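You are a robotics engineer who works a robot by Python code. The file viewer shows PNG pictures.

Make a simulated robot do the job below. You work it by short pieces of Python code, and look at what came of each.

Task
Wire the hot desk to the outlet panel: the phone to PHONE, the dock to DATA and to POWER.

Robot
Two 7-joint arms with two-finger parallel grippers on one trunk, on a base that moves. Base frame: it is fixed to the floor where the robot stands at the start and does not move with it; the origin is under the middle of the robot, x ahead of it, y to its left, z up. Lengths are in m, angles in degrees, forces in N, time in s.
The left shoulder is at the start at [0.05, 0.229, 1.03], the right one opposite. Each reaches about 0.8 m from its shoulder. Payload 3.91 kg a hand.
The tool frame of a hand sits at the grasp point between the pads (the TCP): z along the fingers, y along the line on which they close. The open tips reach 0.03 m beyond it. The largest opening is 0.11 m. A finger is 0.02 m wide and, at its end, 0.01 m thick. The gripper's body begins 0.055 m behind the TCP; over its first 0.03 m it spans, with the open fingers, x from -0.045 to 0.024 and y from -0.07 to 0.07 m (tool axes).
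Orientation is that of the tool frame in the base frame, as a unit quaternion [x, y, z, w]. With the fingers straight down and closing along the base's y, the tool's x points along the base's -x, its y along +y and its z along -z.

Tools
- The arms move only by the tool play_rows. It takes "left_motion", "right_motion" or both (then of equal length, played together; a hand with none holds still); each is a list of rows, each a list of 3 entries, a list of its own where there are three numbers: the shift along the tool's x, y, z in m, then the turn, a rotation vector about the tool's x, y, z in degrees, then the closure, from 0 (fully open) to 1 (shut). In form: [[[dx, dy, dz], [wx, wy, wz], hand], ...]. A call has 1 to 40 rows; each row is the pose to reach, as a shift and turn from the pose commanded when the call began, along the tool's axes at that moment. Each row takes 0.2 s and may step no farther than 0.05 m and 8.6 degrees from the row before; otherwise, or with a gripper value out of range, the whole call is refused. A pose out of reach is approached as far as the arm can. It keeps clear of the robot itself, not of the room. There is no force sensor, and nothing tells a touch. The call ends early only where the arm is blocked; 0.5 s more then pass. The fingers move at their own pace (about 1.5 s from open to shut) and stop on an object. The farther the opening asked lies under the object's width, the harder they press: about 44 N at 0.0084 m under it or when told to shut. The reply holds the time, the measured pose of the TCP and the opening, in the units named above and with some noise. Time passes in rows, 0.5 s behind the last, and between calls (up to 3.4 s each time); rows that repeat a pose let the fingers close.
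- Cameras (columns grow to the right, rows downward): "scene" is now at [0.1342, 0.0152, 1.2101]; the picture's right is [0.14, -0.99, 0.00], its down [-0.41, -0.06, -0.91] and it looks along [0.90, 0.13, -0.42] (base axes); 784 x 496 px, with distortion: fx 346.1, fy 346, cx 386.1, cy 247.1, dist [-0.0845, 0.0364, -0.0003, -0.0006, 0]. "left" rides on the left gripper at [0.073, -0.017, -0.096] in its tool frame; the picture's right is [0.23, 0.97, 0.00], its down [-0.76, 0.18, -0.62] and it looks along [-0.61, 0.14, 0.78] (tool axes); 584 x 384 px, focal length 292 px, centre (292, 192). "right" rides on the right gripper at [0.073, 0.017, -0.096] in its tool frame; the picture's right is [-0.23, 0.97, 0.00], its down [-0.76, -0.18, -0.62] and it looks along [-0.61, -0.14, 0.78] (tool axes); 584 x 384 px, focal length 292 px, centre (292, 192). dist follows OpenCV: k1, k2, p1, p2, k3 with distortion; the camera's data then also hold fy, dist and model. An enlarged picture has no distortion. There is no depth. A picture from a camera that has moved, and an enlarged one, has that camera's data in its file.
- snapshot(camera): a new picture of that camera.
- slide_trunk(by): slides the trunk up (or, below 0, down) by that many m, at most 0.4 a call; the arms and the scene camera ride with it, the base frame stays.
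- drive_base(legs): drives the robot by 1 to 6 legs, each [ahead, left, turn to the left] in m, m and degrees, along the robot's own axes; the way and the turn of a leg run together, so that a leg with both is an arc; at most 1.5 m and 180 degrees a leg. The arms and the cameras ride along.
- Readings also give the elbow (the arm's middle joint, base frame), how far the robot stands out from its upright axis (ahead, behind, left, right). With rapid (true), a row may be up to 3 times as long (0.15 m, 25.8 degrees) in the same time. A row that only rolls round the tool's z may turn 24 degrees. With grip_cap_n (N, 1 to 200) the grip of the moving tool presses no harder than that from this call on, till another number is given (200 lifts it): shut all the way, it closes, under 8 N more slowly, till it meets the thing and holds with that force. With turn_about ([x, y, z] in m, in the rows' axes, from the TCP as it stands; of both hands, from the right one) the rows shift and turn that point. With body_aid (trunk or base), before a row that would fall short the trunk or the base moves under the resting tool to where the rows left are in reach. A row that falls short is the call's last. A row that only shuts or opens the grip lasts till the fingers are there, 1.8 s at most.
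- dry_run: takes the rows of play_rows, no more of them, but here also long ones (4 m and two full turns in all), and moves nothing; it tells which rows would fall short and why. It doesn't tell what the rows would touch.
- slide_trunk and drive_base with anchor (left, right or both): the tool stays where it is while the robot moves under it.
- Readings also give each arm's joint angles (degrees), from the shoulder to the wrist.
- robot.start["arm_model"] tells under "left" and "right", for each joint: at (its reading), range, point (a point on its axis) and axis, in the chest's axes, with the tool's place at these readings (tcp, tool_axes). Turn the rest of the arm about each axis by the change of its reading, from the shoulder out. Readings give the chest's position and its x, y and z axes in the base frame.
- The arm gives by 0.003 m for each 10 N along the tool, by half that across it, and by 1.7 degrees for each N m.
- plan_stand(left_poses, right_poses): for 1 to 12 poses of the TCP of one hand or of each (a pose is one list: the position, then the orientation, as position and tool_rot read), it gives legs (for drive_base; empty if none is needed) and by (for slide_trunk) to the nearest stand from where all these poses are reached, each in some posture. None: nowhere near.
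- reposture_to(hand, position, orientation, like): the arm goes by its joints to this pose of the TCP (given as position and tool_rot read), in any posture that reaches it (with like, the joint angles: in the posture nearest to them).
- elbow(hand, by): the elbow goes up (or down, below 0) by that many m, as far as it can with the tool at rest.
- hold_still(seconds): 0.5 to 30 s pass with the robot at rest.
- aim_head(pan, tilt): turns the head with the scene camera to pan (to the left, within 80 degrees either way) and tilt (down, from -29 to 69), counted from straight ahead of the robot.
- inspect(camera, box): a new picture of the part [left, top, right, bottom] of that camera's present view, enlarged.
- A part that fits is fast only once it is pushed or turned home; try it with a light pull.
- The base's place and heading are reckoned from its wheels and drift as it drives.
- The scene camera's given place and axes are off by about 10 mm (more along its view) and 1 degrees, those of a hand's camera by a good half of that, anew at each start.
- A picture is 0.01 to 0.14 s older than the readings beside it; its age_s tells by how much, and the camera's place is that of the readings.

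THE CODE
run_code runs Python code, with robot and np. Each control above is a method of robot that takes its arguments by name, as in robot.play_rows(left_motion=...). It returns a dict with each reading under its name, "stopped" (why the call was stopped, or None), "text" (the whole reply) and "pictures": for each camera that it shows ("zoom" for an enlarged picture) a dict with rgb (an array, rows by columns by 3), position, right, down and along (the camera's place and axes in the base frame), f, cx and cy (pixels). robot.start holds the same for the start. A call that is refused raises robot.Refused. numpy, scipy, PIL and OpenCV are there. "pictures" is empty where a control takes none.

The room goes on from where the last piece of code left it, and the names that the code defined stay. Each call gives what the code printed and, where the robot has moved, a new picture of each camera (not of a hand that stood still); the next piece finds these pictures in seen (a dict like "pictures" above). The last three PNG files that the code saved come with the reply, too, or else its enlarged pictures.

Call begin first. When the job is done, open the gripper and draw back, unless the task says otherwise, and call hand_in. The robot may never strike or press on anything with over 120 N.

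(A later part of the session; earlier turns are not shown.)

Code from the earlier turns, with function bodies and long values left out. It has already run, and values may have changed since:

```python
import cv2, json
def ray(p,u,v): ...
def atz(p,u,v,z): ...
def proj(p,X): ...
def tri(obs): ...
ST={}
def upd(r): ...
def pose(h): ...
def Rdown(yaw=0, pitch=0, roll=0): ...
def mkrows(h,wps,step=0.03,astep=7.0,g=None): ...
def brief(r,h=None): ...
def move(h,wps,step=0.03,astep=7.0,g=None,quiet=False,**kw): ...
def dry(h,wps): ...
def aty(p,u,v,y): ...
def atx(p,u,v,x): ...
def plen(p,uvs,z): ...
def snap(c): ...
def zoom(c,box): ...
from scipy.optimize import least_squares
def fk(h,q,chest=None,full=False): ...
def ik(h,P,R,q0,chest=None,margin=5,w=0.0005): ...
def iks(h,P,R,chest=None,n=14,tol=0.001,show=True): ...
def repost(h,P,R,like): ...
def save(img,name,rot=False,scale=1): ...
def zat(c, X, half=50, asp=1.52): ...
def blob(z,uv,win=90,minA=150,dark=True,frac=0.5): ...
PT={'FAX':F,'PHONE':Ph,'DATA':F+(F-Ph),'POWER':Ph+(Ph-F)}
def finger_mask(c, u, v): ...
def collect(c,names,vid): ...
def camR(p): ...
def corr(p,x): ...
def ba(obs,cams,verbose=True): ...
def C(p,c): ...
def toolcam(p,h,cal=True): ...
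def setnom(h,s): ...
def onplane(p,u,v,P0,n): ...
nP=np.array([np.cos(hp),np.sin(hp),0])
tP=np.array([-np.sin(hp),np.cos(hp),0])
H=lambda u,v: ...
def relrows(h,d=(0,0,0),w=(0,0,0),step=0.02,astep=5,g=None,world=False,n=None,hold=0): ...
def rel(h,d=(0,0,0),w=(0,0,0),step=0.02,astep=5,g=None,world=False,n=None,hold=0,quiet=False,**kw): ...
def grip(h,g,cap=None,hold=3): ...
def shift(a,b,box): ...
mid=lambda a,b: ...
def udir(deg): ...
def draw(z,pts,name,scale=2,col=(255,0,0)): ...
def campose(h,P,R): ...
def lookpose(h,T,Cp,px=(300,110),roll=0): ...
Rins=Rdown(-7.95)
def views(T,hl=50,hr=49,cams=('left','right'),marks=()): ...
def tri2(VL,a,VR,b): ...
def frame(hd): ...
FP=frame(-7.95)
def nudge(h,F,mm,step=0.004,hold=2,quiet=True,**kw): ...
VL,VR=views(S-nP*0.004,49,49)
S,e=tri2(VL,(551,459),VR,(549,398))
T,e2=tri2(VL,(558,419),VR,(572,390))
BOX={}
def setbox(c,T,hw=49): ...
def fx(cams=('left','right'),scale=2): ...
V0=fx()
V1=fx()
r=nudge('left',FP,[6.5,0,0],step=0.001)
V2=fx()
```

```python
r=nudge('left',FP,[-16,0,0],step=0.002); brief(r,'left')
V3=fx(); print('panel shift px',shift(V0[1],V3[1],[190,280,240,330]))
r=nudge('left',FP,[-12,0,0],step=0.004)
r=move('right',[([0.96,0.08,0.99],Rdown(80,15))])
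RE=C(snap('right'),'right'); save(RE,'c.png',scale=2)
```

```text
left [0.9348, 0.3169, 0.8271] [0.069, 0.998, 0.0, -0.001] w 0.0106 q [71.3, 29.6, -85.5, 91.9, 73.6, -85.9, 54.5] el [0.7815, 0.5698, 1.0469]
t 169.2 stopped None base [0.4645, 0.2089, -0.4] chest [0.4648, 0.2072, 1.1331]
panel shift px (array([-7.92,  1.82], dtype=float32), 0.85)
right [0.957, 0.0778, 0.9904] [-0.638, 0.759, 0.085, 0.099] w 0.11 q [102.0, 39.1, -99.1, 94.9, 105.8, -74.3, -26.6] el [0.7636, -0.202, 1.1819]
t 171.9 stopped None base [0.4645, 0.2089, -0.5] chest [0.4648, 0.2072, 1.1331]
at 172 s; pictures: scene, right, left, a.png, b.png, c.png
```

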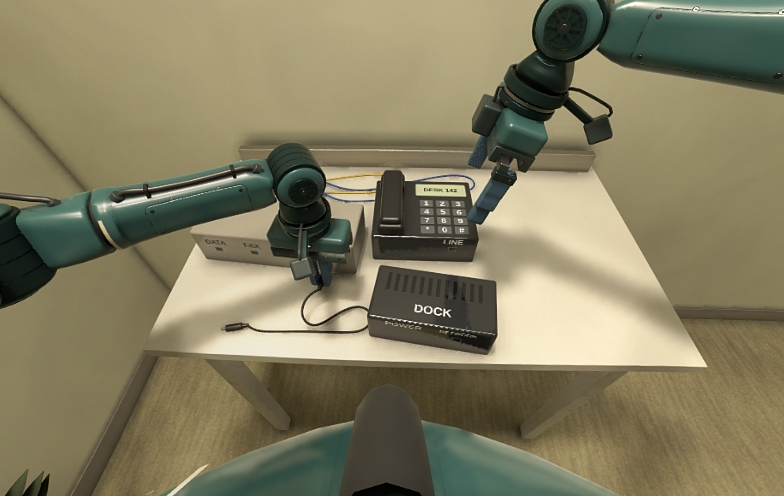

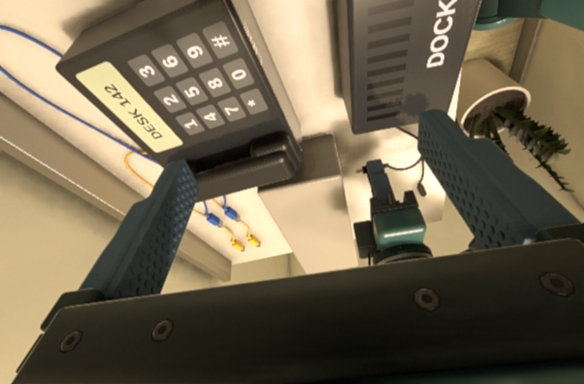

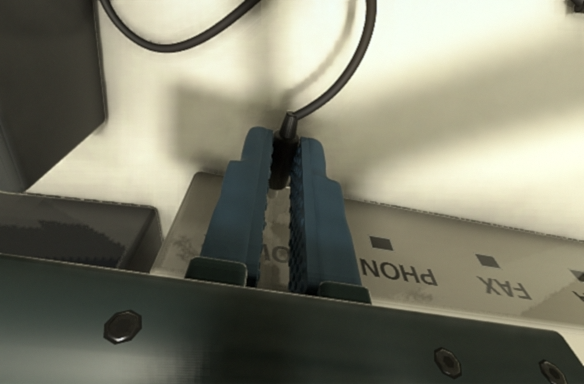

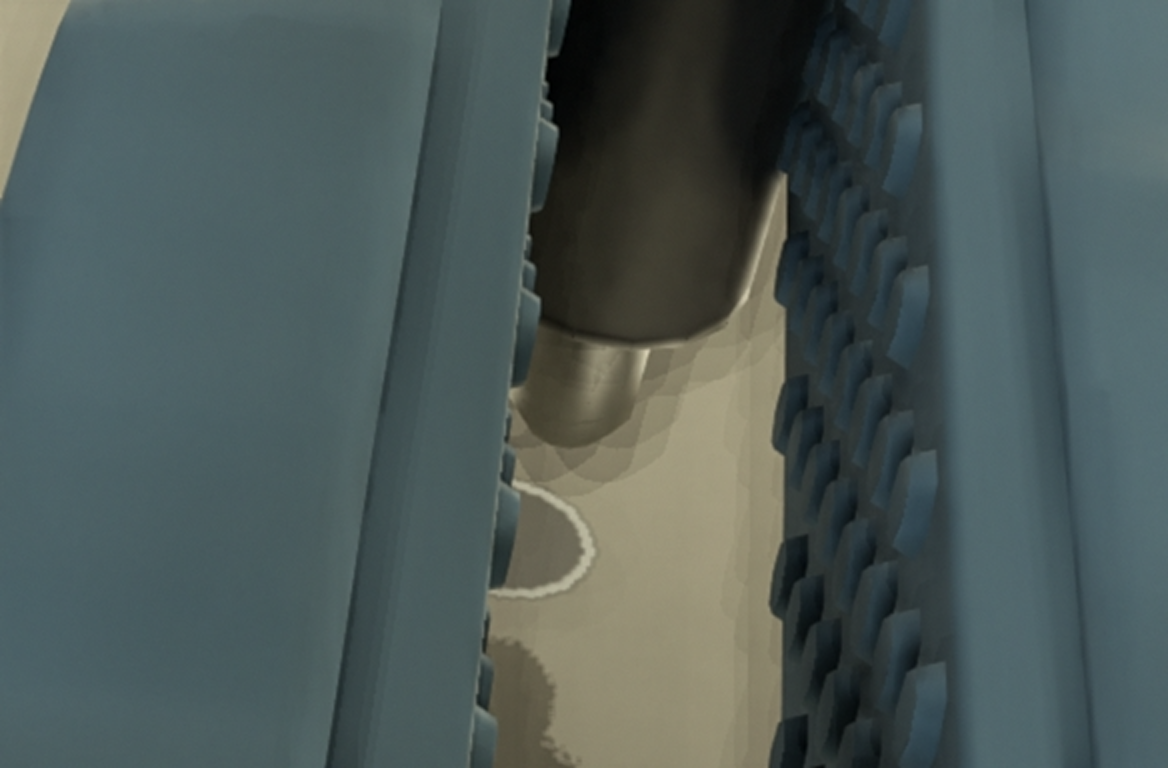

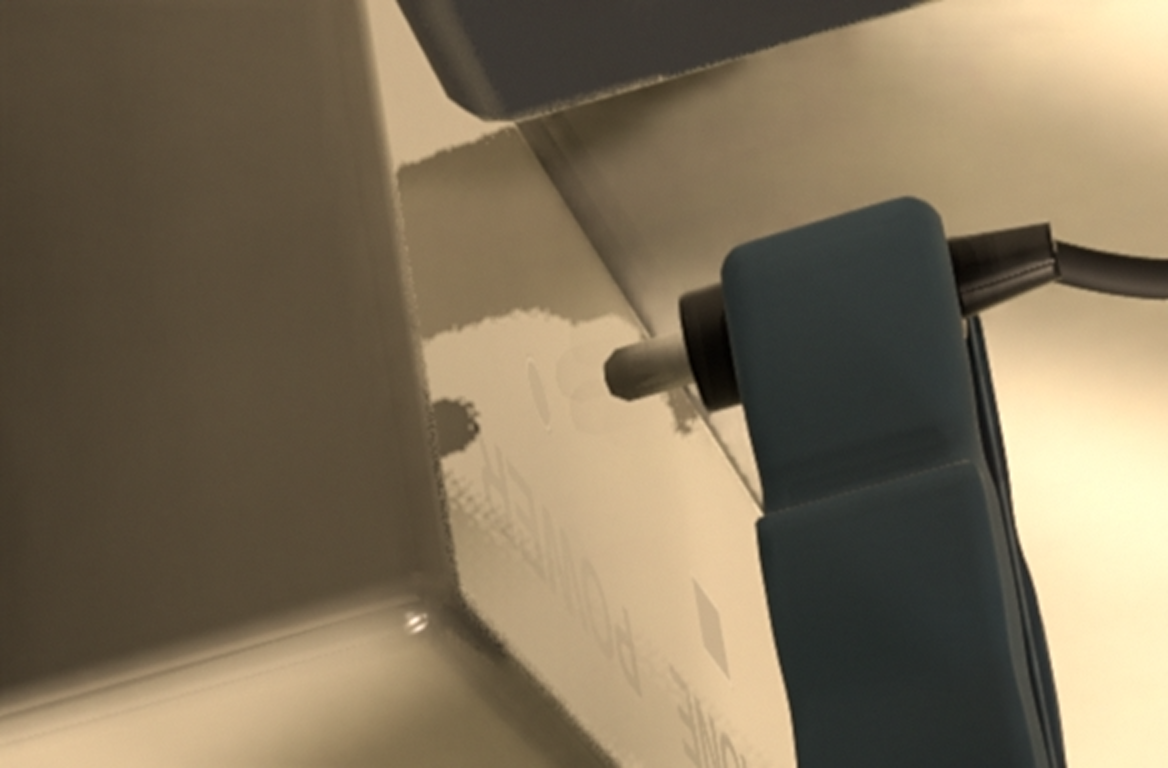

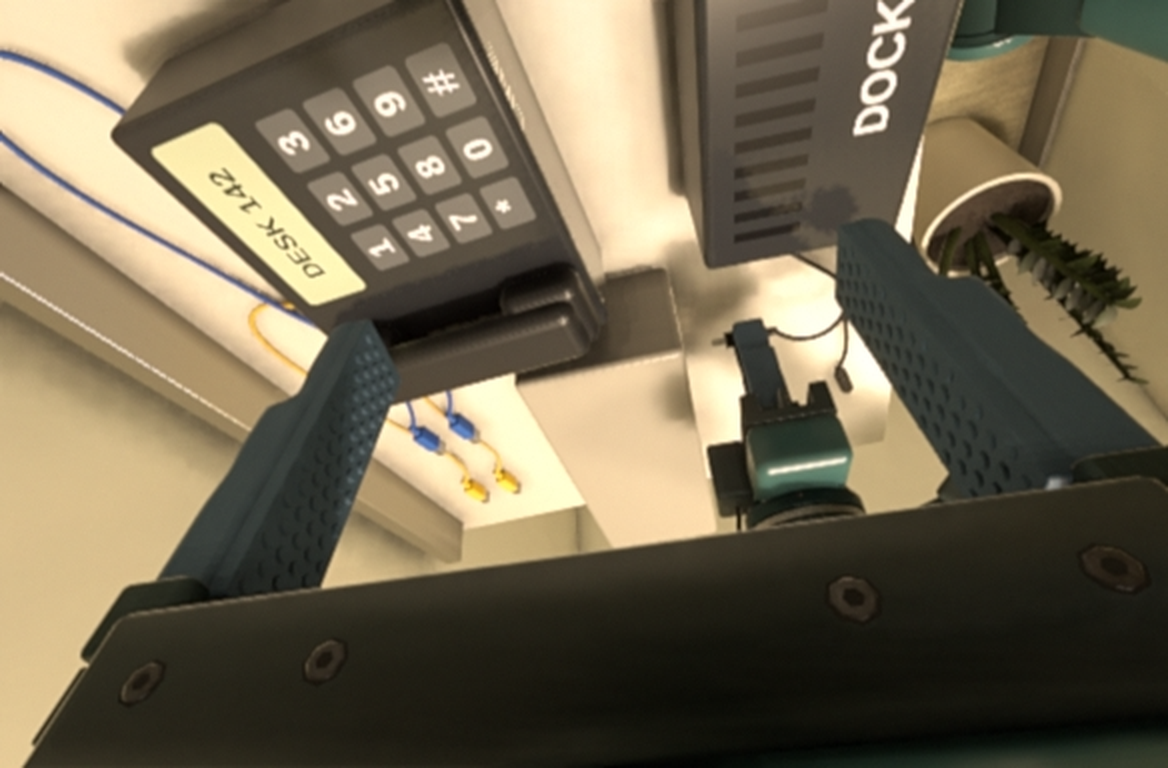

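```python
tr=np.array([0.9663,0.3102,0.8])-tP*0.045
a=onplane(RE,*H(685,348),tr,tP); b=onplane(RE,*H(517,385),tr,tP); c=onplane(RE,*H(667,268),tr,tP); print(a,b,c,(b-a)@nP)
print([atz(RE,*H(*uv),0.834) for uv in [(685,350),(517,385),(583,505),(715,525)]])
print('handset',[aty(RE,*H(*uv),0.2) for uv in [(585,350),(400,400)]])
for ch in ([0.56,0.28,1.13,15],[0.58,0.28,1.13,10],[0.59,0.3,1.13,0]):
  for P,R in (([1.09,0.295,0.83],Rdown(82)),([1.10,0.365,0.83],Rdown(82)),([1.12,0.49,0.83],Rdown(82,10))):
    q,e=ik('right',np.array(P),R,ST['right_joint angles'],ch);print(P,ch,q.round(),round(e,4),fk('right',q,ch,True)[2][3].round(2))
```

```text
[0.9607 0.2655 0.8367] [1.0671 0.2507 0.8391] [0.9612 0.2655 0.765 ] 0.10747569287352794
[array([0.9615, 0.2708, 0.834 ]), array([1.0703, 0.2567, 0.834 ]), array([1.1   , 0.4447, 0.834 ]), array([1.0008, 0.5532, 0.834 ])]
handset [array([1.0025, 0.2   , 0.8726]), array([1.1141, 0.2   , 0.8678])]
[1.09, 0.295, 0.83] [0.56, 0.28, 1.13, 15] [ 79.  27. -94.  81.  82. -80. -12.] 0.0 [0.97 0.02 1.07]
[1.1, 0.365, 0.83] [0.56, 0.28, 1.13, 15] [ 79.  14. -93.  66.  83. -81. -14.] 0.0 [0.97 0.1  1.07]
[1.12, 0.49, 0.83] [0.56, 0.28, 1.13, 15] [ 76. -12. -81.  28.  78. -74. -28.] 0.0 [0.93 0.23 1.06]
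[1.09, 0.295, 0.83] [0.58, 0.28, 1.13, 10] [ 79.  21. -95.  80.  82. -80. -12.] 0.0 [0.97 0.02 1.07]
[1.1, 0.365, 0.83] [0.58, 0.28, 1.13, 10] [ 80.   7. -95.  64.  83. -80. -14.] 0.0 [0.97 0.1  1.07]
[1.12, 0.49, 0.83] [0.58, 0.28, 1.13, 10] [ 77. -18. -90.  26.  86. -72. -28.] 0.0021 [0.93 0.23 1.07]
[1.09, 0.295, 0.83] [0.59, 0.3, 1.13, 0] [ 80.  10. -95.  73.  82. -80. -18.] 0.0 [0.94 0.04 1.07]
[1.1, 0.365, 0.83] [0.59, 0.3, 1.13, 0] [ 80.  -4. -95.  56.  84. -80. -20.] 0.0 [0.94 0.11 1.07]
[1.12, 0.49, 0.83] [0.59, 0.3, 1.13, 0] [ 76. -18. -90.  39.  82. -68. -25.] 0.0272 [0.92 0.19 1.06]
at 172 s; pictures: none, as the robot has not moved
```

```python
r=move('right',[([0.92,-0.08,1.0],Rdown(65))],g=1.0,grip_cap_n=10)
r=upd(robot.drive_base(legs=[[0.10,0.05,15]],anchor='left')); brief(r); print(r['stands out'])
```

```text
right [0.9203, -0.0783, 1.0013] [-0.536, 0.844, -0.001, 0.001] w 0.086 q [110.4, 56.4, -106.0, 102.0, 101.0, -88.8, -21.0] el [0.6883, -0.2706, 1.1945]
t 173.6 stopped None base [0.4645, 0.2089, -0.4] chest [0.4658, 0.2065, 1.1328]
left [0.9226, 0.32, 0.8274] [0.064, 0.998, 0.001, -0.001] w 0.0106 q [70.2, 8.0, -90.2, 96.6, 70.2, -89.5, 66.1] el [0.8187, 0.6022, 1.0294]
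right [1.0719, 0.1189, 1.0002] [-0.645, 0.764, -0.001, -0.002] w 0.0327 q [110.2, 56.1, -105.9, 101.8, 101.0, -89.0, -21.0] el [0.9014, -0.1283, 1.1919]
t 177.1 stopped None base [0.5515, 0.2689, 14.9] chest [0.5556, 0.2699, 1.1326]
[0.519, 0.295, 0.298, 0.544]
at 177 s; pictures: scene, right, left
```

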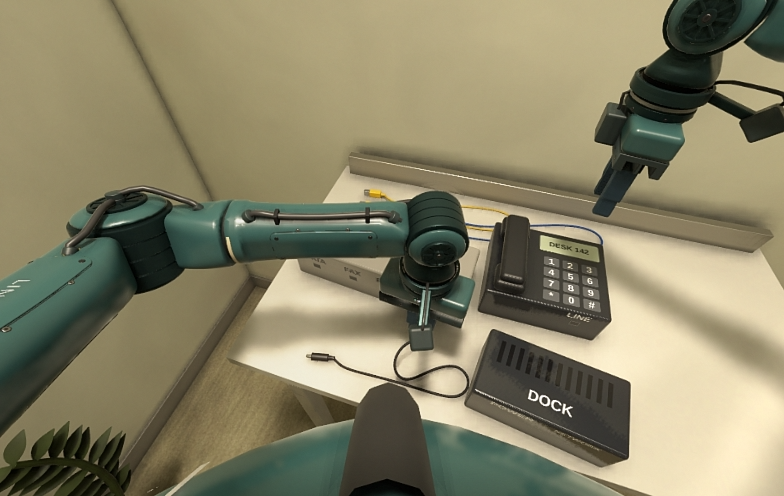

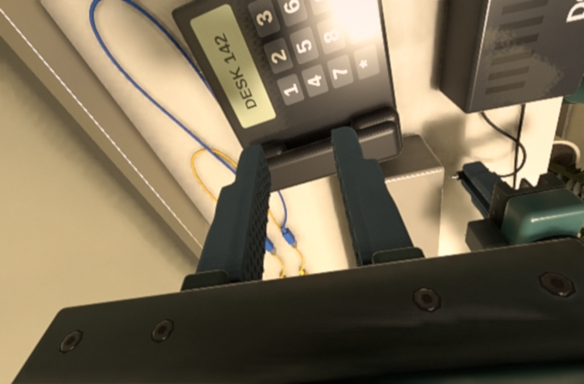

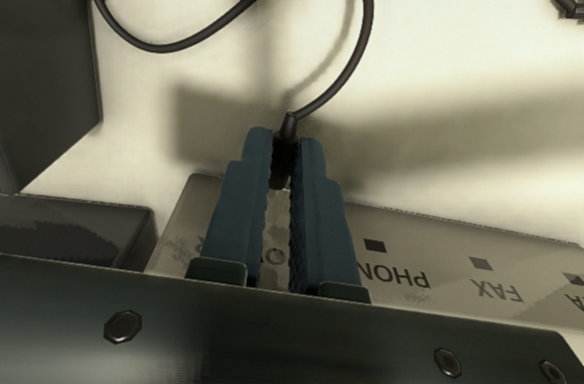

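```python
def rectify(z,X0,tv,uv_=np.array([0,0,1.]),hw=0.013,hh=0.010,ppm=15000):
    a=(np.arange(int(2*hw*ppm))+0.5)/ppm-hw; b=(np.arange(int(2*hh*ppm))+0.5)/ppm-hh
    A,B=np.meshgrid(a,b); X=X0+(-A[...,None])*tv+(-B[...,None])*uv_-z['position']
    c=X@camR(z); u=z['f']*c[...,0]/c[...,2]+z['cx']; v=z['f']*c[...,1]/c[...,2]+z['cy']
    return cv2.remap(z['rgb'],u.astype(np.float32),v.astype(np.float32),cv2.INTER_CUBIC,borderMode=cv2.BORDER_REPLICATE)
RIM={'rj':(0.0133,0.0093),'dc':(0.0068,)}
def rimtpl(kind,ppm=15000):
    s=RIM[kind]; w=int(s[0]*ppm/2)+10; h=int(s[-1]*ppm/2)+10
    X,Y=np.meshgrid(np.arange(-w,w+1)/ppm,np.arange(-h,h+1)/ppm)
    d=np.hypot(X,Y)-s[0]/2 if kind=='dc' else np.maximum(np.abs(X)-s[0]/2,np.abs(Y)-s[1]/2)
    return np.exp(-(d/0.00022)**2/2).astype(np.float32)
def findrim(z,X0,tv,kind,ppm=15000,hw=0.014,hh=0.012):
    im=rectify(z,X0,tv,hw=hw,hh=hh,ppm=ppm); g=cv2.GaussianBlur(cv2.cvtColor(im,cv2.COLOR_RGB2GRAY).astype(np.float32),(0,0),1.2)
    th=cv2.morphologyEx(g,cv2.MORPH_TOPHAT,cv2.getStructuringElement(cv2.MORPH_ELLIPSE,(19,19))); th=np.sqrt(np.clip(th-2,0,25))
    t=rimtpl(kind,ppm); res=cv2.matchTemplate(th,t,cv2.TM_CCOEFF); _,mx,_,(i,j)=cv2.minMaxLoc(res)
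    sc=cv2.matchTemplate(th,t,cv2.TM_CCOEFF_NORMED)[j,i]
    sp=lambda a,b,c:0.5*(a-c)/(a-2*b+c)
    dx=sp(*res[j,i-1:i+2]) if 0<i<res.shape[1]-1 else 0; dy=sp(*res[j-1:j+2,i]) if 0<j<res.shape[0]-1 else 0
    cx=i+dx+t.shape[1]//2; cy=j+dy+t.shape[0]//2
    X=X0-((cx+0.5)/ppm-hw)*tv-((cy+0.5)/ppm-hh)*np.array([0,0,1.])
    vis=im.copy(); s=RIM[kind]
    if kind=='dc': cv2.circle(vis,(int(round(cx)),int(round(cy))),int(s[0]/2*ppm),(255,0,0),1)
    else: cv2.rectangle(vis,(int(round(cx-s[0]/2*ppm)),int(round(cy-s[1]/2*ppm))),(int(round(cx+s[0]/2*ppm)),int(round(cy+s[1]/2*ppm))),(255,0,0),1)
    return X,float(sc),vis
def czoom(c,T,hw=49):
    p=C(snap(c),c); u,v=proj(p,T); Hh,W=p['rgb'].shape[:2]; hv=hw*Hh/W
    u=min(max(u,hw),W-hw); v=min(max(v,hv),Hh-hv)
    return C(zoom(c,[u-hw,v-hv,u+hw,v+hv]),c)
SP=0.0703
DEV={'panel':dict(o=PT['POWER'].copy(),hd=-7.95,s={'POWER':(0,'dc'),'PHONE':(SP,'rj'),'FAX':(2*SP,'rj'),'DATA':(3*SP,'rj')})}
def sock(dev,n): D=DEV[dev]; return D['o']+udir(D['hd']+90)*D['s'][n][0]
def locate(dev,c,names,minsc=0.35,zs=None,show='c.png',fixhd=False):
    D=DEV[dev]
    if zs is None: zs={n:czoom(c,sock(dev,n)) for n in names}
    for it in range(3):
        obs=[];vs=[]
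        for n in names:
            X,sc,vis=findrim(zs[n],sock(dev,n),udir(D['hd']+90),D['s'][n][1]); vs.append(vis)
            if sc>minsc: obs.append((n,proj(zs[n],X),sc))
        hd0=D['hd']; o0=D['o'].copy()
        def f(x): return np.r_[np.concatenate([proj(zs[n],x[:3]+udir(x[3]+90)*D['s'][n][0])-uv for n,uv,sc in obs]),(x[3]-hd0)*(100 if fixhd else 0.01),(x[:3]-o0)*10]
        s=least_squares(f,np.r_[D['o'],D['hd']],x_scale=[1e-3]*3+[1]); D['o']=s.x[:3]; D['hd']=s.x[3]
    print(dev,D['o'],round(D['hd'],2),[(n,round(sc,2)) for n,uv,sc in obs],'res',s.fun[:-4].round(1))
    if show: save(np.hstack(vs),show)
    return zs
r=nudge('left',FP,[3,-3,0]); brief(r,'left')
print(seen['left']['position'])
zs=locate('panel','left',['POWER','PHONE','FAX'])
```

```text
left [0.9253, 0.3179, 0.828] [0.064, 0.998, 0.001, -0.001] w 0.0106 q [70.2, 7.3, -90.2, 95.7, 70.2, -89.4, 65.9] el [0.8203, 0.5991, 1.0273]
t 179.8 stopped None base [0.5515, 0.2689, 14.9] chest [0.5556, 0.2699, 1.1326]
[0.8476 0.3124 0.9235]
panel [0.9694 0.3122 0.7991] -7.4 [('PHONE', 0.54), ('FAX', 0.55)] res [ 0.  0. -0. -0.]
at 180 s; pictures: scene, right, c.png
```

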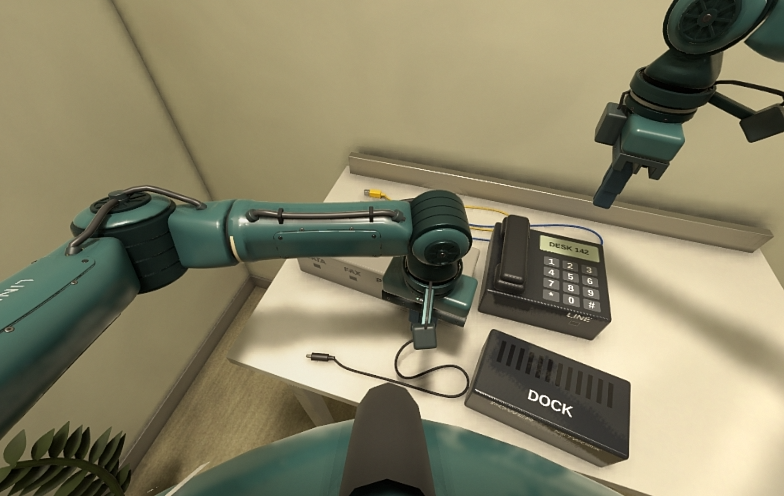

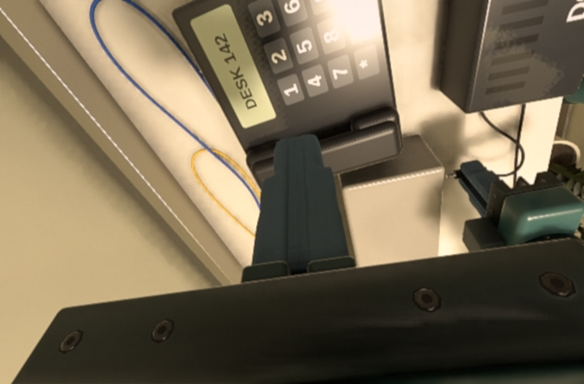

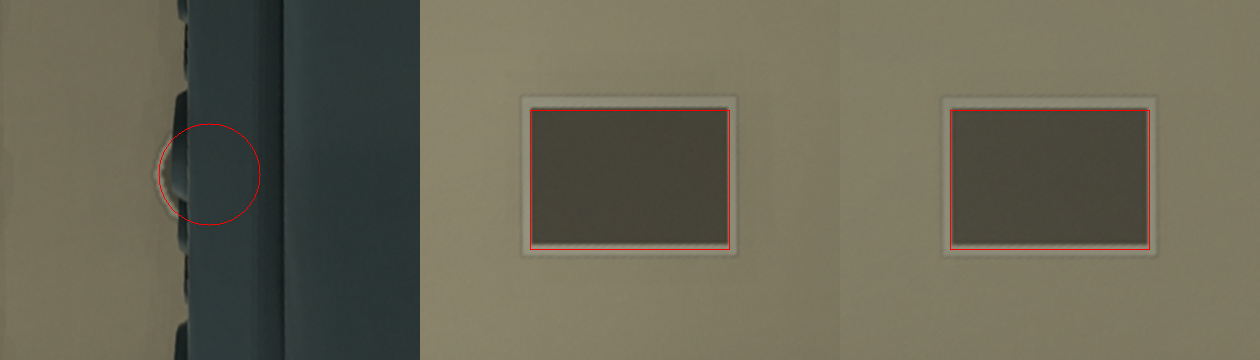

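```python
RIM={'rj':(0.0137,0.0097),'dc':(0.0070,)}
zs=locate('panel','left',['PHONE','FAX'],zs=zs)
# pin tip in the left camera frame, from the last two-view fix
def incam(z,X): return camR(z).T@(X-z['position'])
def fromcam(z,x): return z['position']+camR(z)@x
TIPC=incam(VL,T); print(TIPC)
def offs(dev,n,z,tipc): return frame(DEV[dev]['hd'])@(sock(dev,n)-fromcam(z,tipc))*1000
print(offs('panel','POWER',zs['PHONE'],TIPC))
```

```text
panel [0.9696 0.3123 0.7993] -7.37 [('PHONE', 0.9), ('FAX', 0.91)] res [ 0.  0. -0. -0.]
[-0.0103  0.0019  0.1479]
[18.8607 -2.1829  1.1324]
at 180 s; pictures: c.png
```

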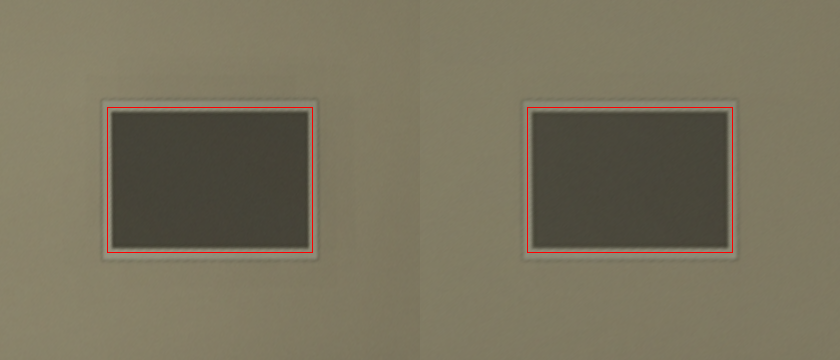

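```python
RF=C(snap('right'),'right'); zz=C(zoom('right',[420,130,584,250]),'right'); save(zz,'a.png',scale=2)
P,R=pose('left')
for uv in [(708,445),(716,515),(745,420),(850,465),(862,505),(750,520)]:
    for yy in(-0.03,-0.06):
        X=onplane(RE,*H(*uv),np.array([0.9228,0.319,0.827])+tP*yy,tP); print(uv,yy,Rins.inv().apply(X-[0.9228,0.319,0.827]))
```

```text
(708, 445) -0.03 [-0.0433 -0.03   -0.0685]
(708, 445) -0.06 [-0.0442 -0.06   -0.0853]
(716, 515) -0.03 [-0.047  -0.03   -0.1107]
(716, 515) -0.06 [-0.0476 -0.06   -0.1233]
(745, 420) -0.03 [-0.0197 -0.03   -0.0565]
(745, 420) -0.06 [-0.023  -0.06   -0.0745]
(850, 465) -0.03 [ 0.0262 -0.03   -0.0949]
(850, 465) -0.06 [ 0.0183 -0.06   -0.109 ]
(862, 505) -0.03 [ 0.0248 -0.03   -0.1174]
(862, 505) -0.06 [ 0.017  -0.06   -0.1293]
(750, 520) -0.03 [-0.0305 -0.03   -0.1163]
(750, 520) -0.06 [-0.0327 -0.06   -0.1283]
at 180 s; pictures: a.png
```

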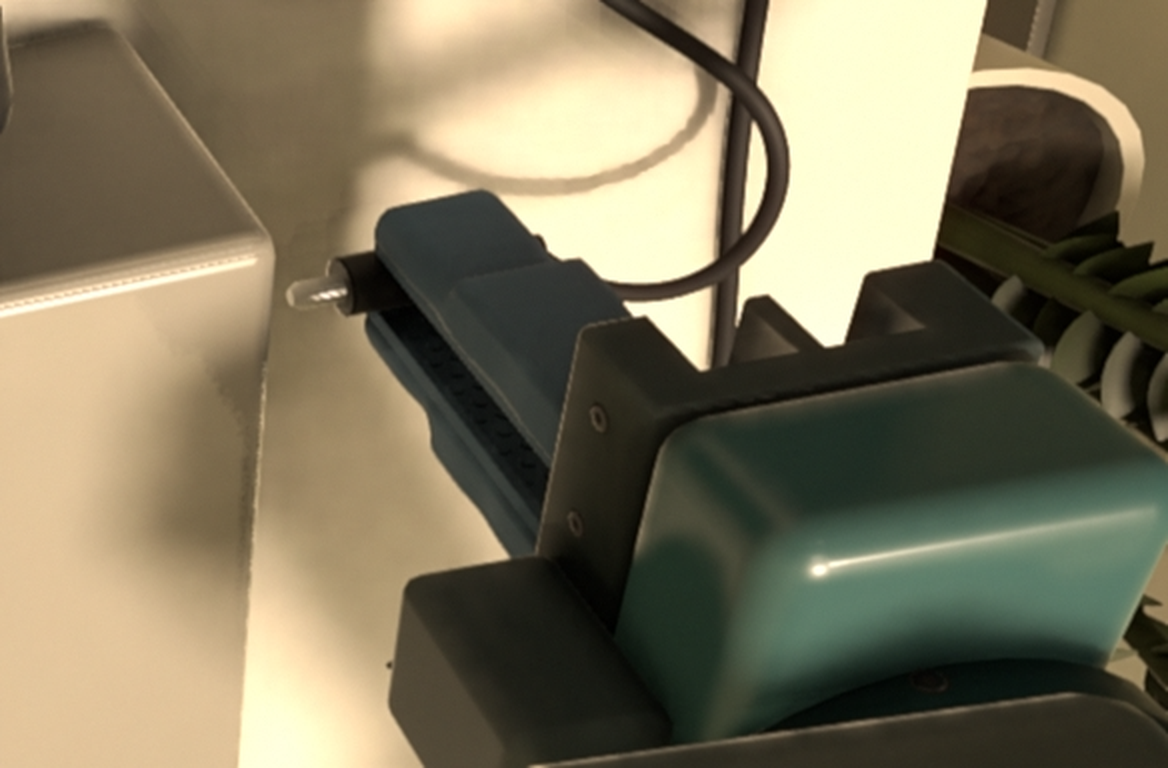

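```python
hd=DEV['panel']['hd']; FP=frame(hd)
back=sock('panel','POWER')+FP[0]*0.11+FP[1]*0.012
Rb=Rdown(hd+180,4); Pb=back+FP[0]*0.016; Pb[2]=0.822
w=[([1.10,0.2,1.0],Rdown(130)),(Pb+[0.004,0,0.13],Rb),(Pb+[0.004,0,0.06],Rb)]
dry('right',w+[(Pb,Rb)])
r=move('right',w)
RG=C(snap('right'),'right')
draw(RG,[back+FP[1]*t+[0,0,dz] for t in(-0.057,0,0.05,0.1) for dz in(-0.036,0.036)],'a.png')
```

```text
every row is in reach
right [1.102, 0.308, 0.8823] [0.997, -0.066, -0.036, -0.001] w 0.0 q [90.5, 21.5, -102.6, 72.4, 98.3, -79.6, -107.6] el [0.9738, 0.046, 1.1322]
t 183.8 stopped None base [0.5515, 0.2689, 14.9] chest [0.5555, 0.2699, 1.1325]
at 184 s; pictures: scene, right, a.png
```

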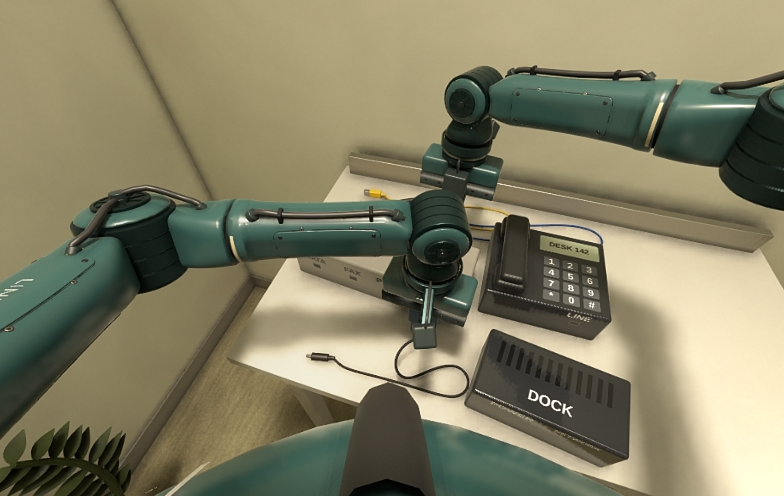

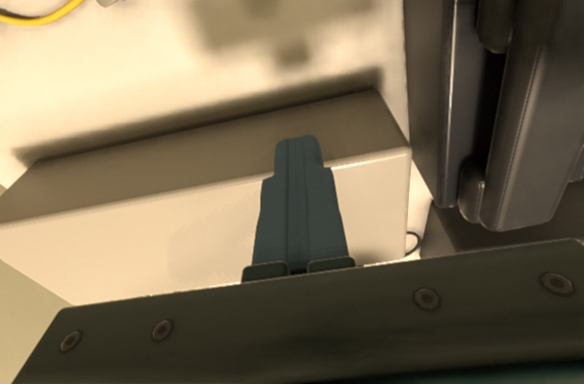

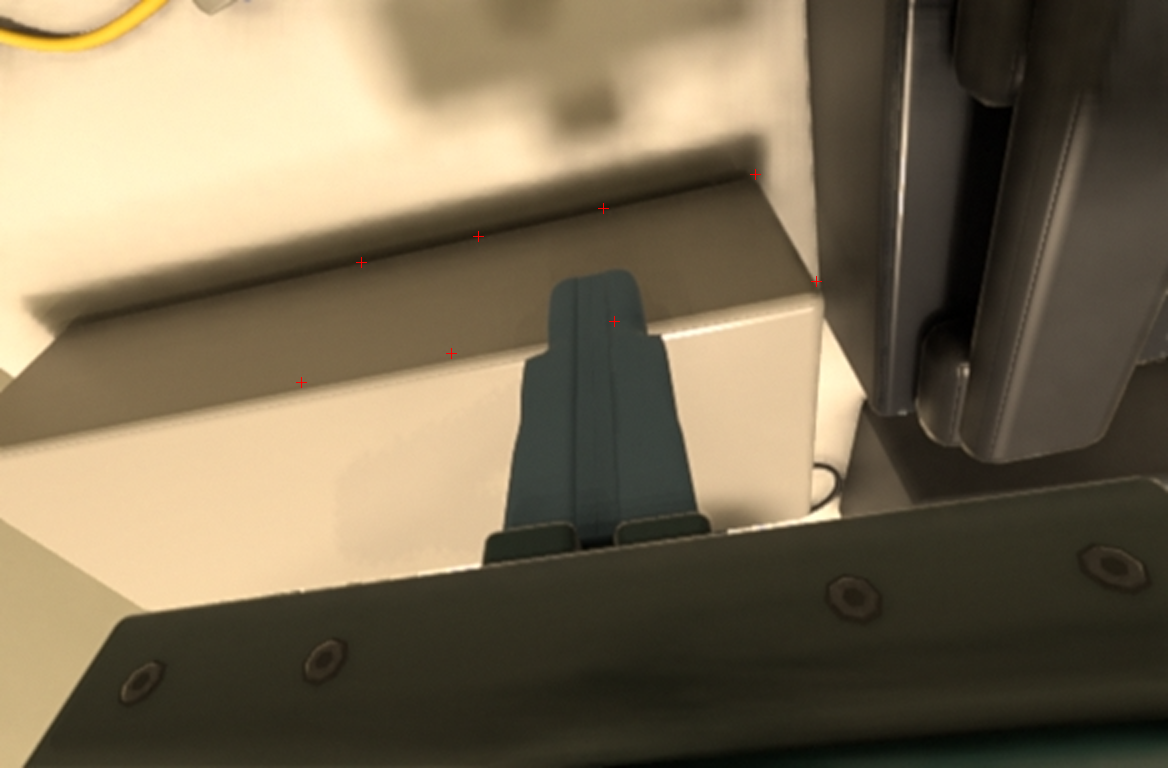

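```python
r=move('right',[(Pb+[0.002,0,0],Rb)],step=0.012)
def panelnow(names=('PHONE','FAX')):
    zs=locate('panel','left',list(names),show=None); return incam(zs[names[0]],sock('panel',names[0]))
setbox('left',sock('panel','PHONE')); zref=zoom('left',BOX['left'])
def moved():
    z=zoom('left',BOX['left']); return shift(zref,z,[200,120,390,270])[0]
for i in range(7):
    r=nudge('right',FP,[-1.5,0,0]); m=moved(); print(i,FP@(pose('right')[0]-back)*1000,ST['right_tool_rot'],m)
    if np.abs(m).max()>2.5: break
setbox('right',back,70); fx(('right',))
```

```text
right [1.0982, 0.3071, 0.8224] [0.997, -0.067, -0.032, -0.002] w 0.0 q [84.2, 20.6, -103.8, 70.3, 93.8, -74.3, -108.0] el [0.9707, 0.0509, 1.0974]
t 185.4 stopped None base [0.5515, 0.2689, 14.9] chest [0.5555, 0.2699, 1.1326]
0 [17.0763 -0.4166 22.8249] [0.997, -0.067, -0.032, -0.002] [ 0.03 -0.07]
1 [14.9645  0.3185 21.7249] [0.997, -0.066, -0.032, -0.002] [-0.22  0.16]
2 [13.3847 -1.4992 22.6249] [0.997, -0.066, -0.032, -0.002] [-0.37  0.2 ]
3 [12.0115  0.5416 23.3249] [0.997, -0.067, -0.032, -0.002] [-0.27  0.15]
4 [11.9671 -0.6742 23.7249] [0.997, -0.067, -0.031, -0.003] [ 1.15 -0.33]
5 [11.9193 -1.0837 23.3249] [0.997, -0.067, -0.029, -0.003] [ 1.46 -0.86]
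6 [ 9.1133 -0.4383 21.2249] [0.997, -0.068, -0.028, -0.004] [ 13.97 -10.86]
at 190 s; pictures: scene, right, a.png
```

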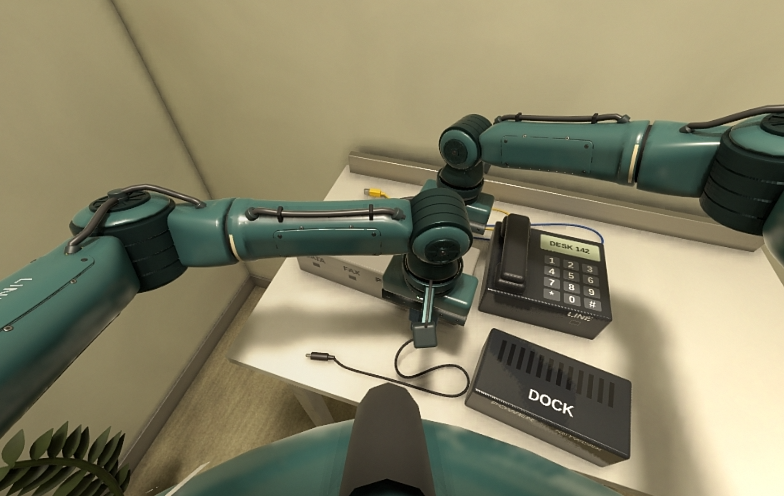

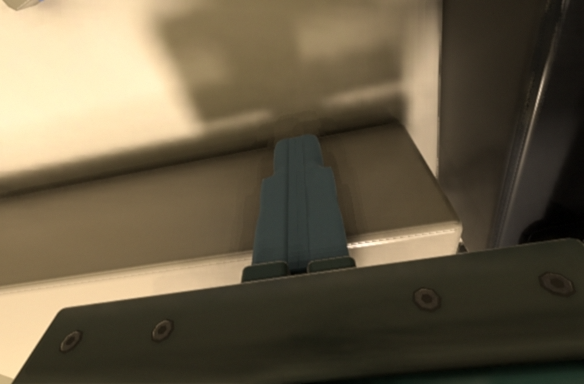

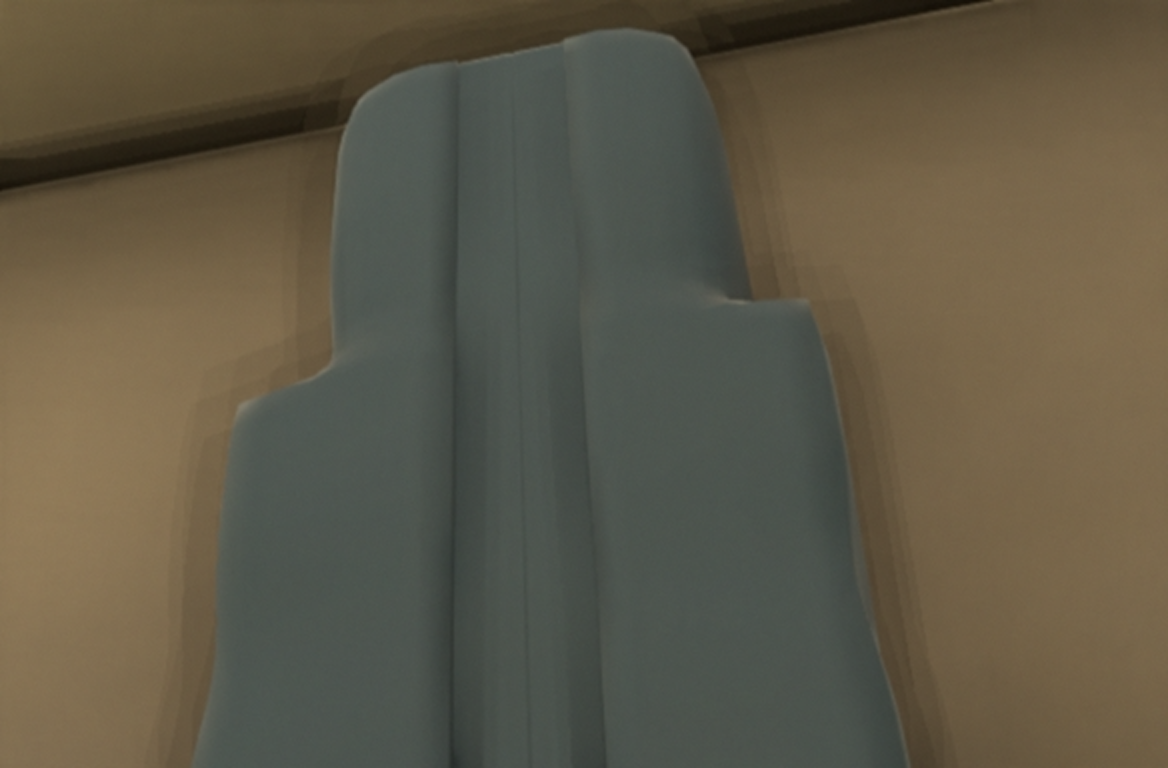

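```python
zs=locate('panel','left',['PHONE','FAX']); o=offs('panel','POWER',zs['PHONE'],TIPC); print(o)
FP=frame(DEV['panel']['hd'])
P,R=pose('left'); yaw=np.degrees(np.arctan2(*(-R.as_matrix()[[1,0],0]))); print('hand yaw',yaw)
r=nudge('left',FP,[o[0]-8,o[1],o[2]],step=0.002); brief(r,'left')
zs=locate('panel','left',['POWER','PHONE','FAX']); o=offs('panel','POWER',zs['PHONE'],TIPC); print(o)
draw(zs['POWER'],[sock('panel','POWER'),fromcam(zs['POWER'],TIPC)],'a.png')
```

```text
panel [0.9676 0.3132 0.7993] -7.99 [('PHONE', 0.9), ('FAX', 0.91)] res [-0. -0.  0.  0.]
[16.3964 -1.3716  1.2205]
hand yaw -7.338258955598341
left [0.9336, 0.3136, 0.8284] [0.064, 0.998, 0.001, -0.001] w 0.0106 q [70.7, 6.2, -89.6, 93.6, 70.7, -89.7, 64.8] el [0.8233, 0.5937, 1.0281]
t 191.9 stopped None base [0.5515, 0.2689, 14.9] chest [0.558, 0.271, 1.1311]
panel [0.9664 0.3136 0.8001] -8.04 [('POWER', 0.71), ('PHONE', 0.91), ('FAX', 0.92)] res [ 0.2 -0.1 -0.4  0.1  0.2  0. ]
[7.6634 0.901  0.0656]
at 192 s; pictures: scene, left, c.png, a.png
```

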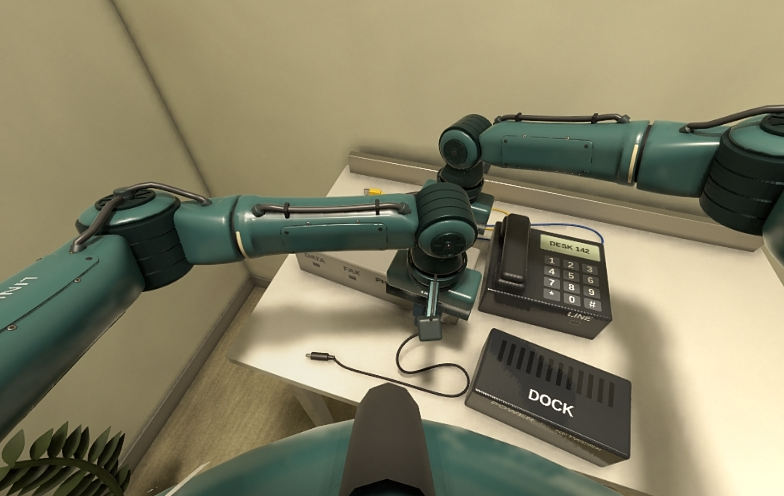

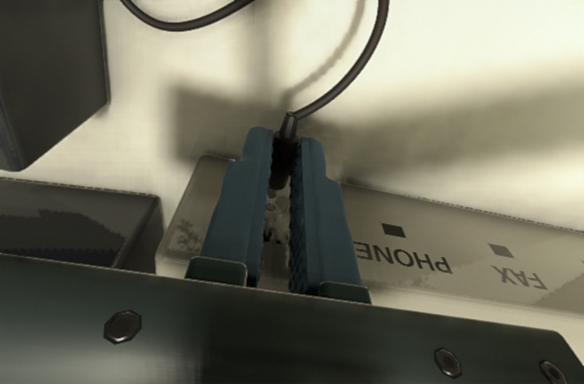

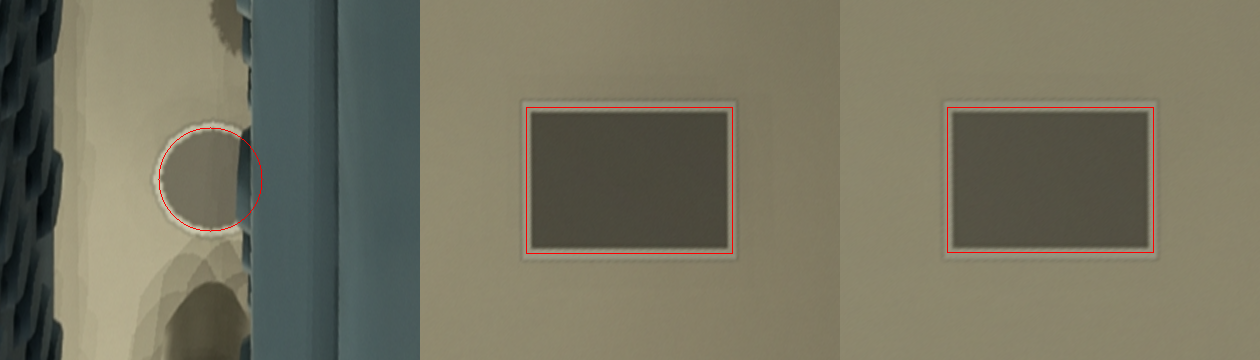

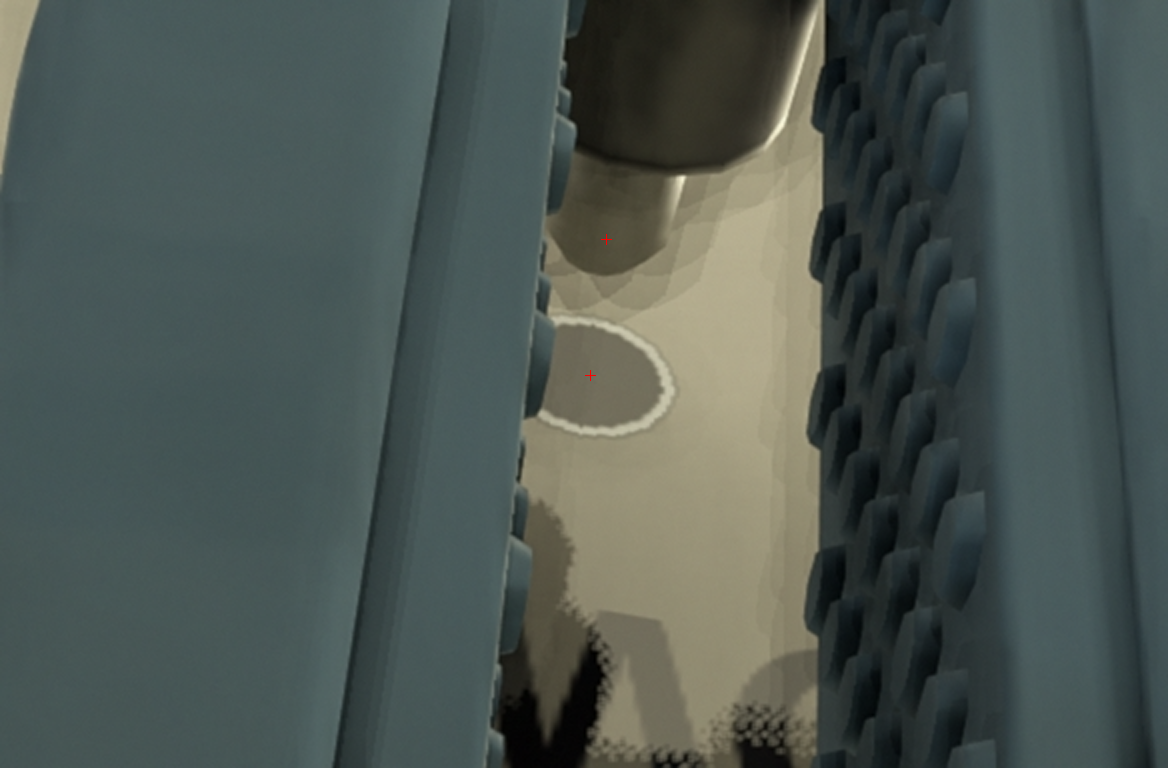

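```python
def approach(h,dev,n,names,tipc,gaps,gain=0.9,show=None):
    for gp in gaps:
        zs=locate(dev,h,names,show=show); o=offs(dev,n,zs[names[0]],tipc); print('  off',o)
        nudge(h,frame(DEV[dev]['hd']),[o[0]-gp,o[1]*gain,o[2]*gain],step=0.0015)
    zs=locate(dev,h,names,show=show); o=offs(dev,n,zs[names[0]],tipc); print('  off',o); return o,zs
r=rel('left',w=[0,0,0.6],hold=1,quiet=True,turn_about=[-0.026,0,0.026])
o,zs=approach('left','panel','POWER',['PHONE','FAX'],TIPC,[4.5,2])
z=czoom('left',sock('panel','POWER')); draw(z,[sock('panel','POWER'),fromcam(z,TIPC)],'a.png')
```

```text
panel [0.9688 0.3132 0.8002] -8.05 [('PHONE', 0.92), ('FAX', 0.92)] res [ 0.  0. -0. -0.]
  off [7.4055 1.1278 0.6929]
panel [0.9659 0.3134 0.8001] -8.12 [('PHONE', 0.92), ('FAX', 0.92)] res [ 0.  0. -0. -0.]
  off [ 5.4751  0.4634 -0.2051]
panel [0.9671 0.3131 0.7991] -7.98 [('PHONE', 0.91), ('FAX', 0.91)] res [ 0.  0. -0. -0.]
  off [1.8641 0.5653 0.0096]
at 195 s; pictures: scene, left, a.png
```

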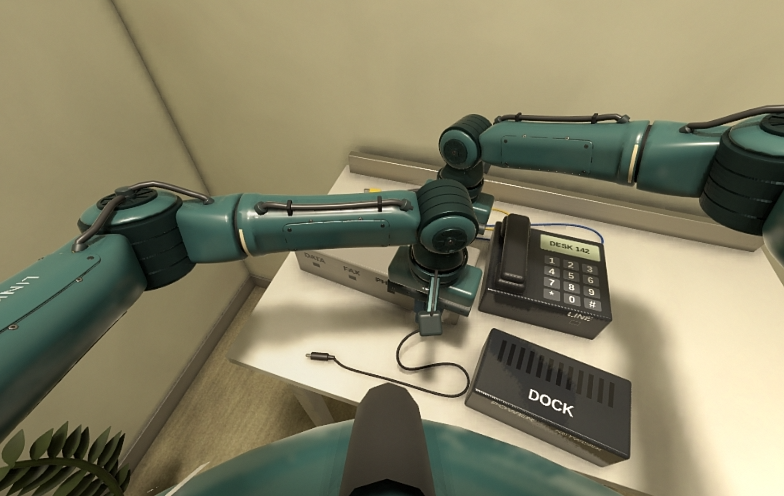

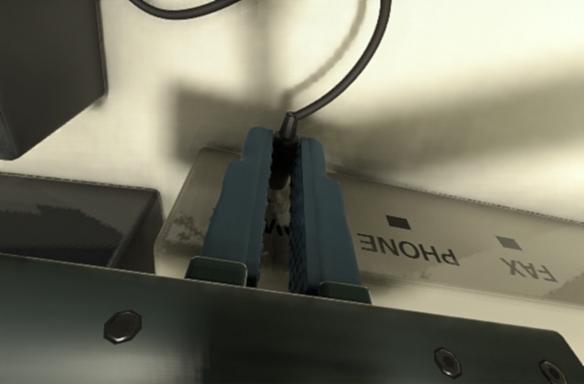

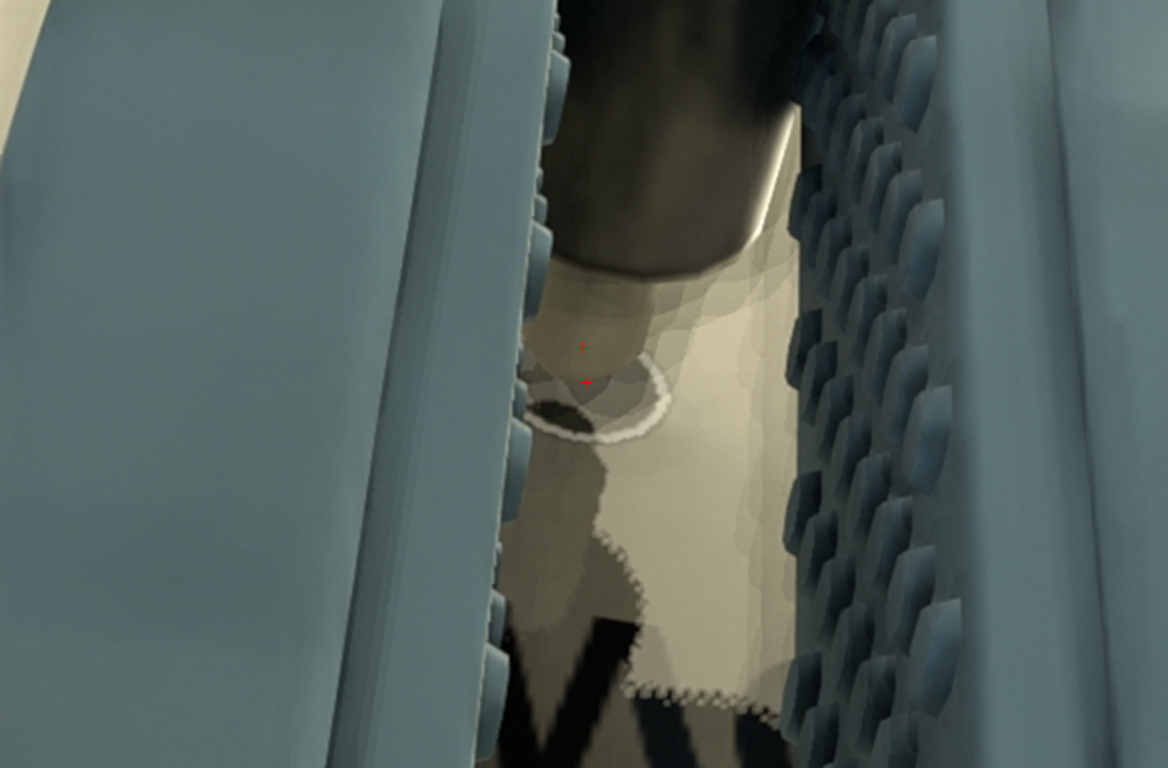

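```python
def pitch(h):
    R=pose(h)[1].as_matrix(); return np.degrees(np.arcsin(-R[2,0]))
PB={'left':[240,100,338,164],'right':[245,105,343,169]}
def slipref(h):
    global SREF; SREF=zoom(h,PB[h])
def slip(h,box=(250,60,340,200)): return shift(SREF,zoom(h,PB[h]),box)[0]
def push(h,dev,n,names,tipc,steps,other=None,osteps=None,latgain=0.0):
    F=frame(DEV[dev]['hd'])
    for i,s in enumerate(steps):
        s=np.array([s,0,0.]) if np.isscalar(s) else np.array(s,float)
        if osteps is not None and osteps[i]!=0:
            nn=max(1,int(np.ceil(max(abs(s[0]),abs(osteps[i])))))
            r=upd(robot.play_rows(**{h+'_motion':relrows(h,F.T@s/1000,world=True,n=nn,hold=2),other+'_motion':relrows(other,F.T@np.array([-osteps[i],0,0])/1000,world=True,n=nn,hold=2)}))
        else: r=nudge(h,F,s,step=0.001)
        with quietp():
            zs=locate(dev,h,names,show=None)
        o=offs(dev,n,zs[names[0]],tipc)
        print(s,'off',o.round(2),'hd',round(DEV[dev]['hd'],2),'sock',(F@sock(dev,n)*1000).round(1),'pitch',round(pitch(h),2),'slip',slip(h),('other %s %.2f'%((F@pose(other)[0]*1000).round(1),pitch(other))) if other else '',r['stopped'] or '')
    return o
import contextlib,io
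def quietp(): return contextlib.redirect_stdout(io.StringIO())
slipref('left'); save(SREF,'b.png')
o=push('left','panel','POWER',['PHONE','FAX'],TIPC,[[2,0.5,0.1],2,2,2,2,2],other='right')
z=czoom('left',sock('panel','POWER')); draw(z,[sock('panel','POWER'),fromcam(z,TIPC)],'a.png')
```

```text
[2.  0.5 0.1] off [-0.12 -0.05  0.87] hd -7.91 sock [914.5 443.7 799.8] pitch -0.11 slip [-0.17 -0.18] other [1035.8  456.7  820.4] 3.46 
[2. 0. 0.] off [-1.1  -0.15  0.94] hd -7.99 sock [913.6 444.3 798.4] pitch -0.34 slip [-0.22 -0.26] other [1035.9  456.6  820.5] 3.34 
[2. 0. 0.] off [-2.35 -0.19  0.97] hd -8.03 sock [914.2 443.3 800.1] pitch -0.33 slip [-0.19 -0.53] other [1035.8  456.5  820.6] 3.34 
[2. 0. 0.] off [-3.23 -0.21  1.12] hd -7.96 sock [914.4 443.2 799.5] pitch -0.8 slip [-0.23 -0.47] other [1035.8  456.6  820.6] 3.34 
[2. 0. 0.] off [-4.87 -0.22  1.22] hd -7.99 sock [912.8 443.  801.3] pitch -0.81 slip [-0.03 -0.56] other [1035.7  456.7  820.8] 3.34 
[2. 0. 0.] off [-5.74 -0.18  1.13] hd -7.83 sock [915.1 444.4 800. ] pitch -0.92 slip [-0.1  -0.27] other [1036.4  456.5  821. ] 3.11
at 201 s; pictures: scene, left, b.png, a.png
```

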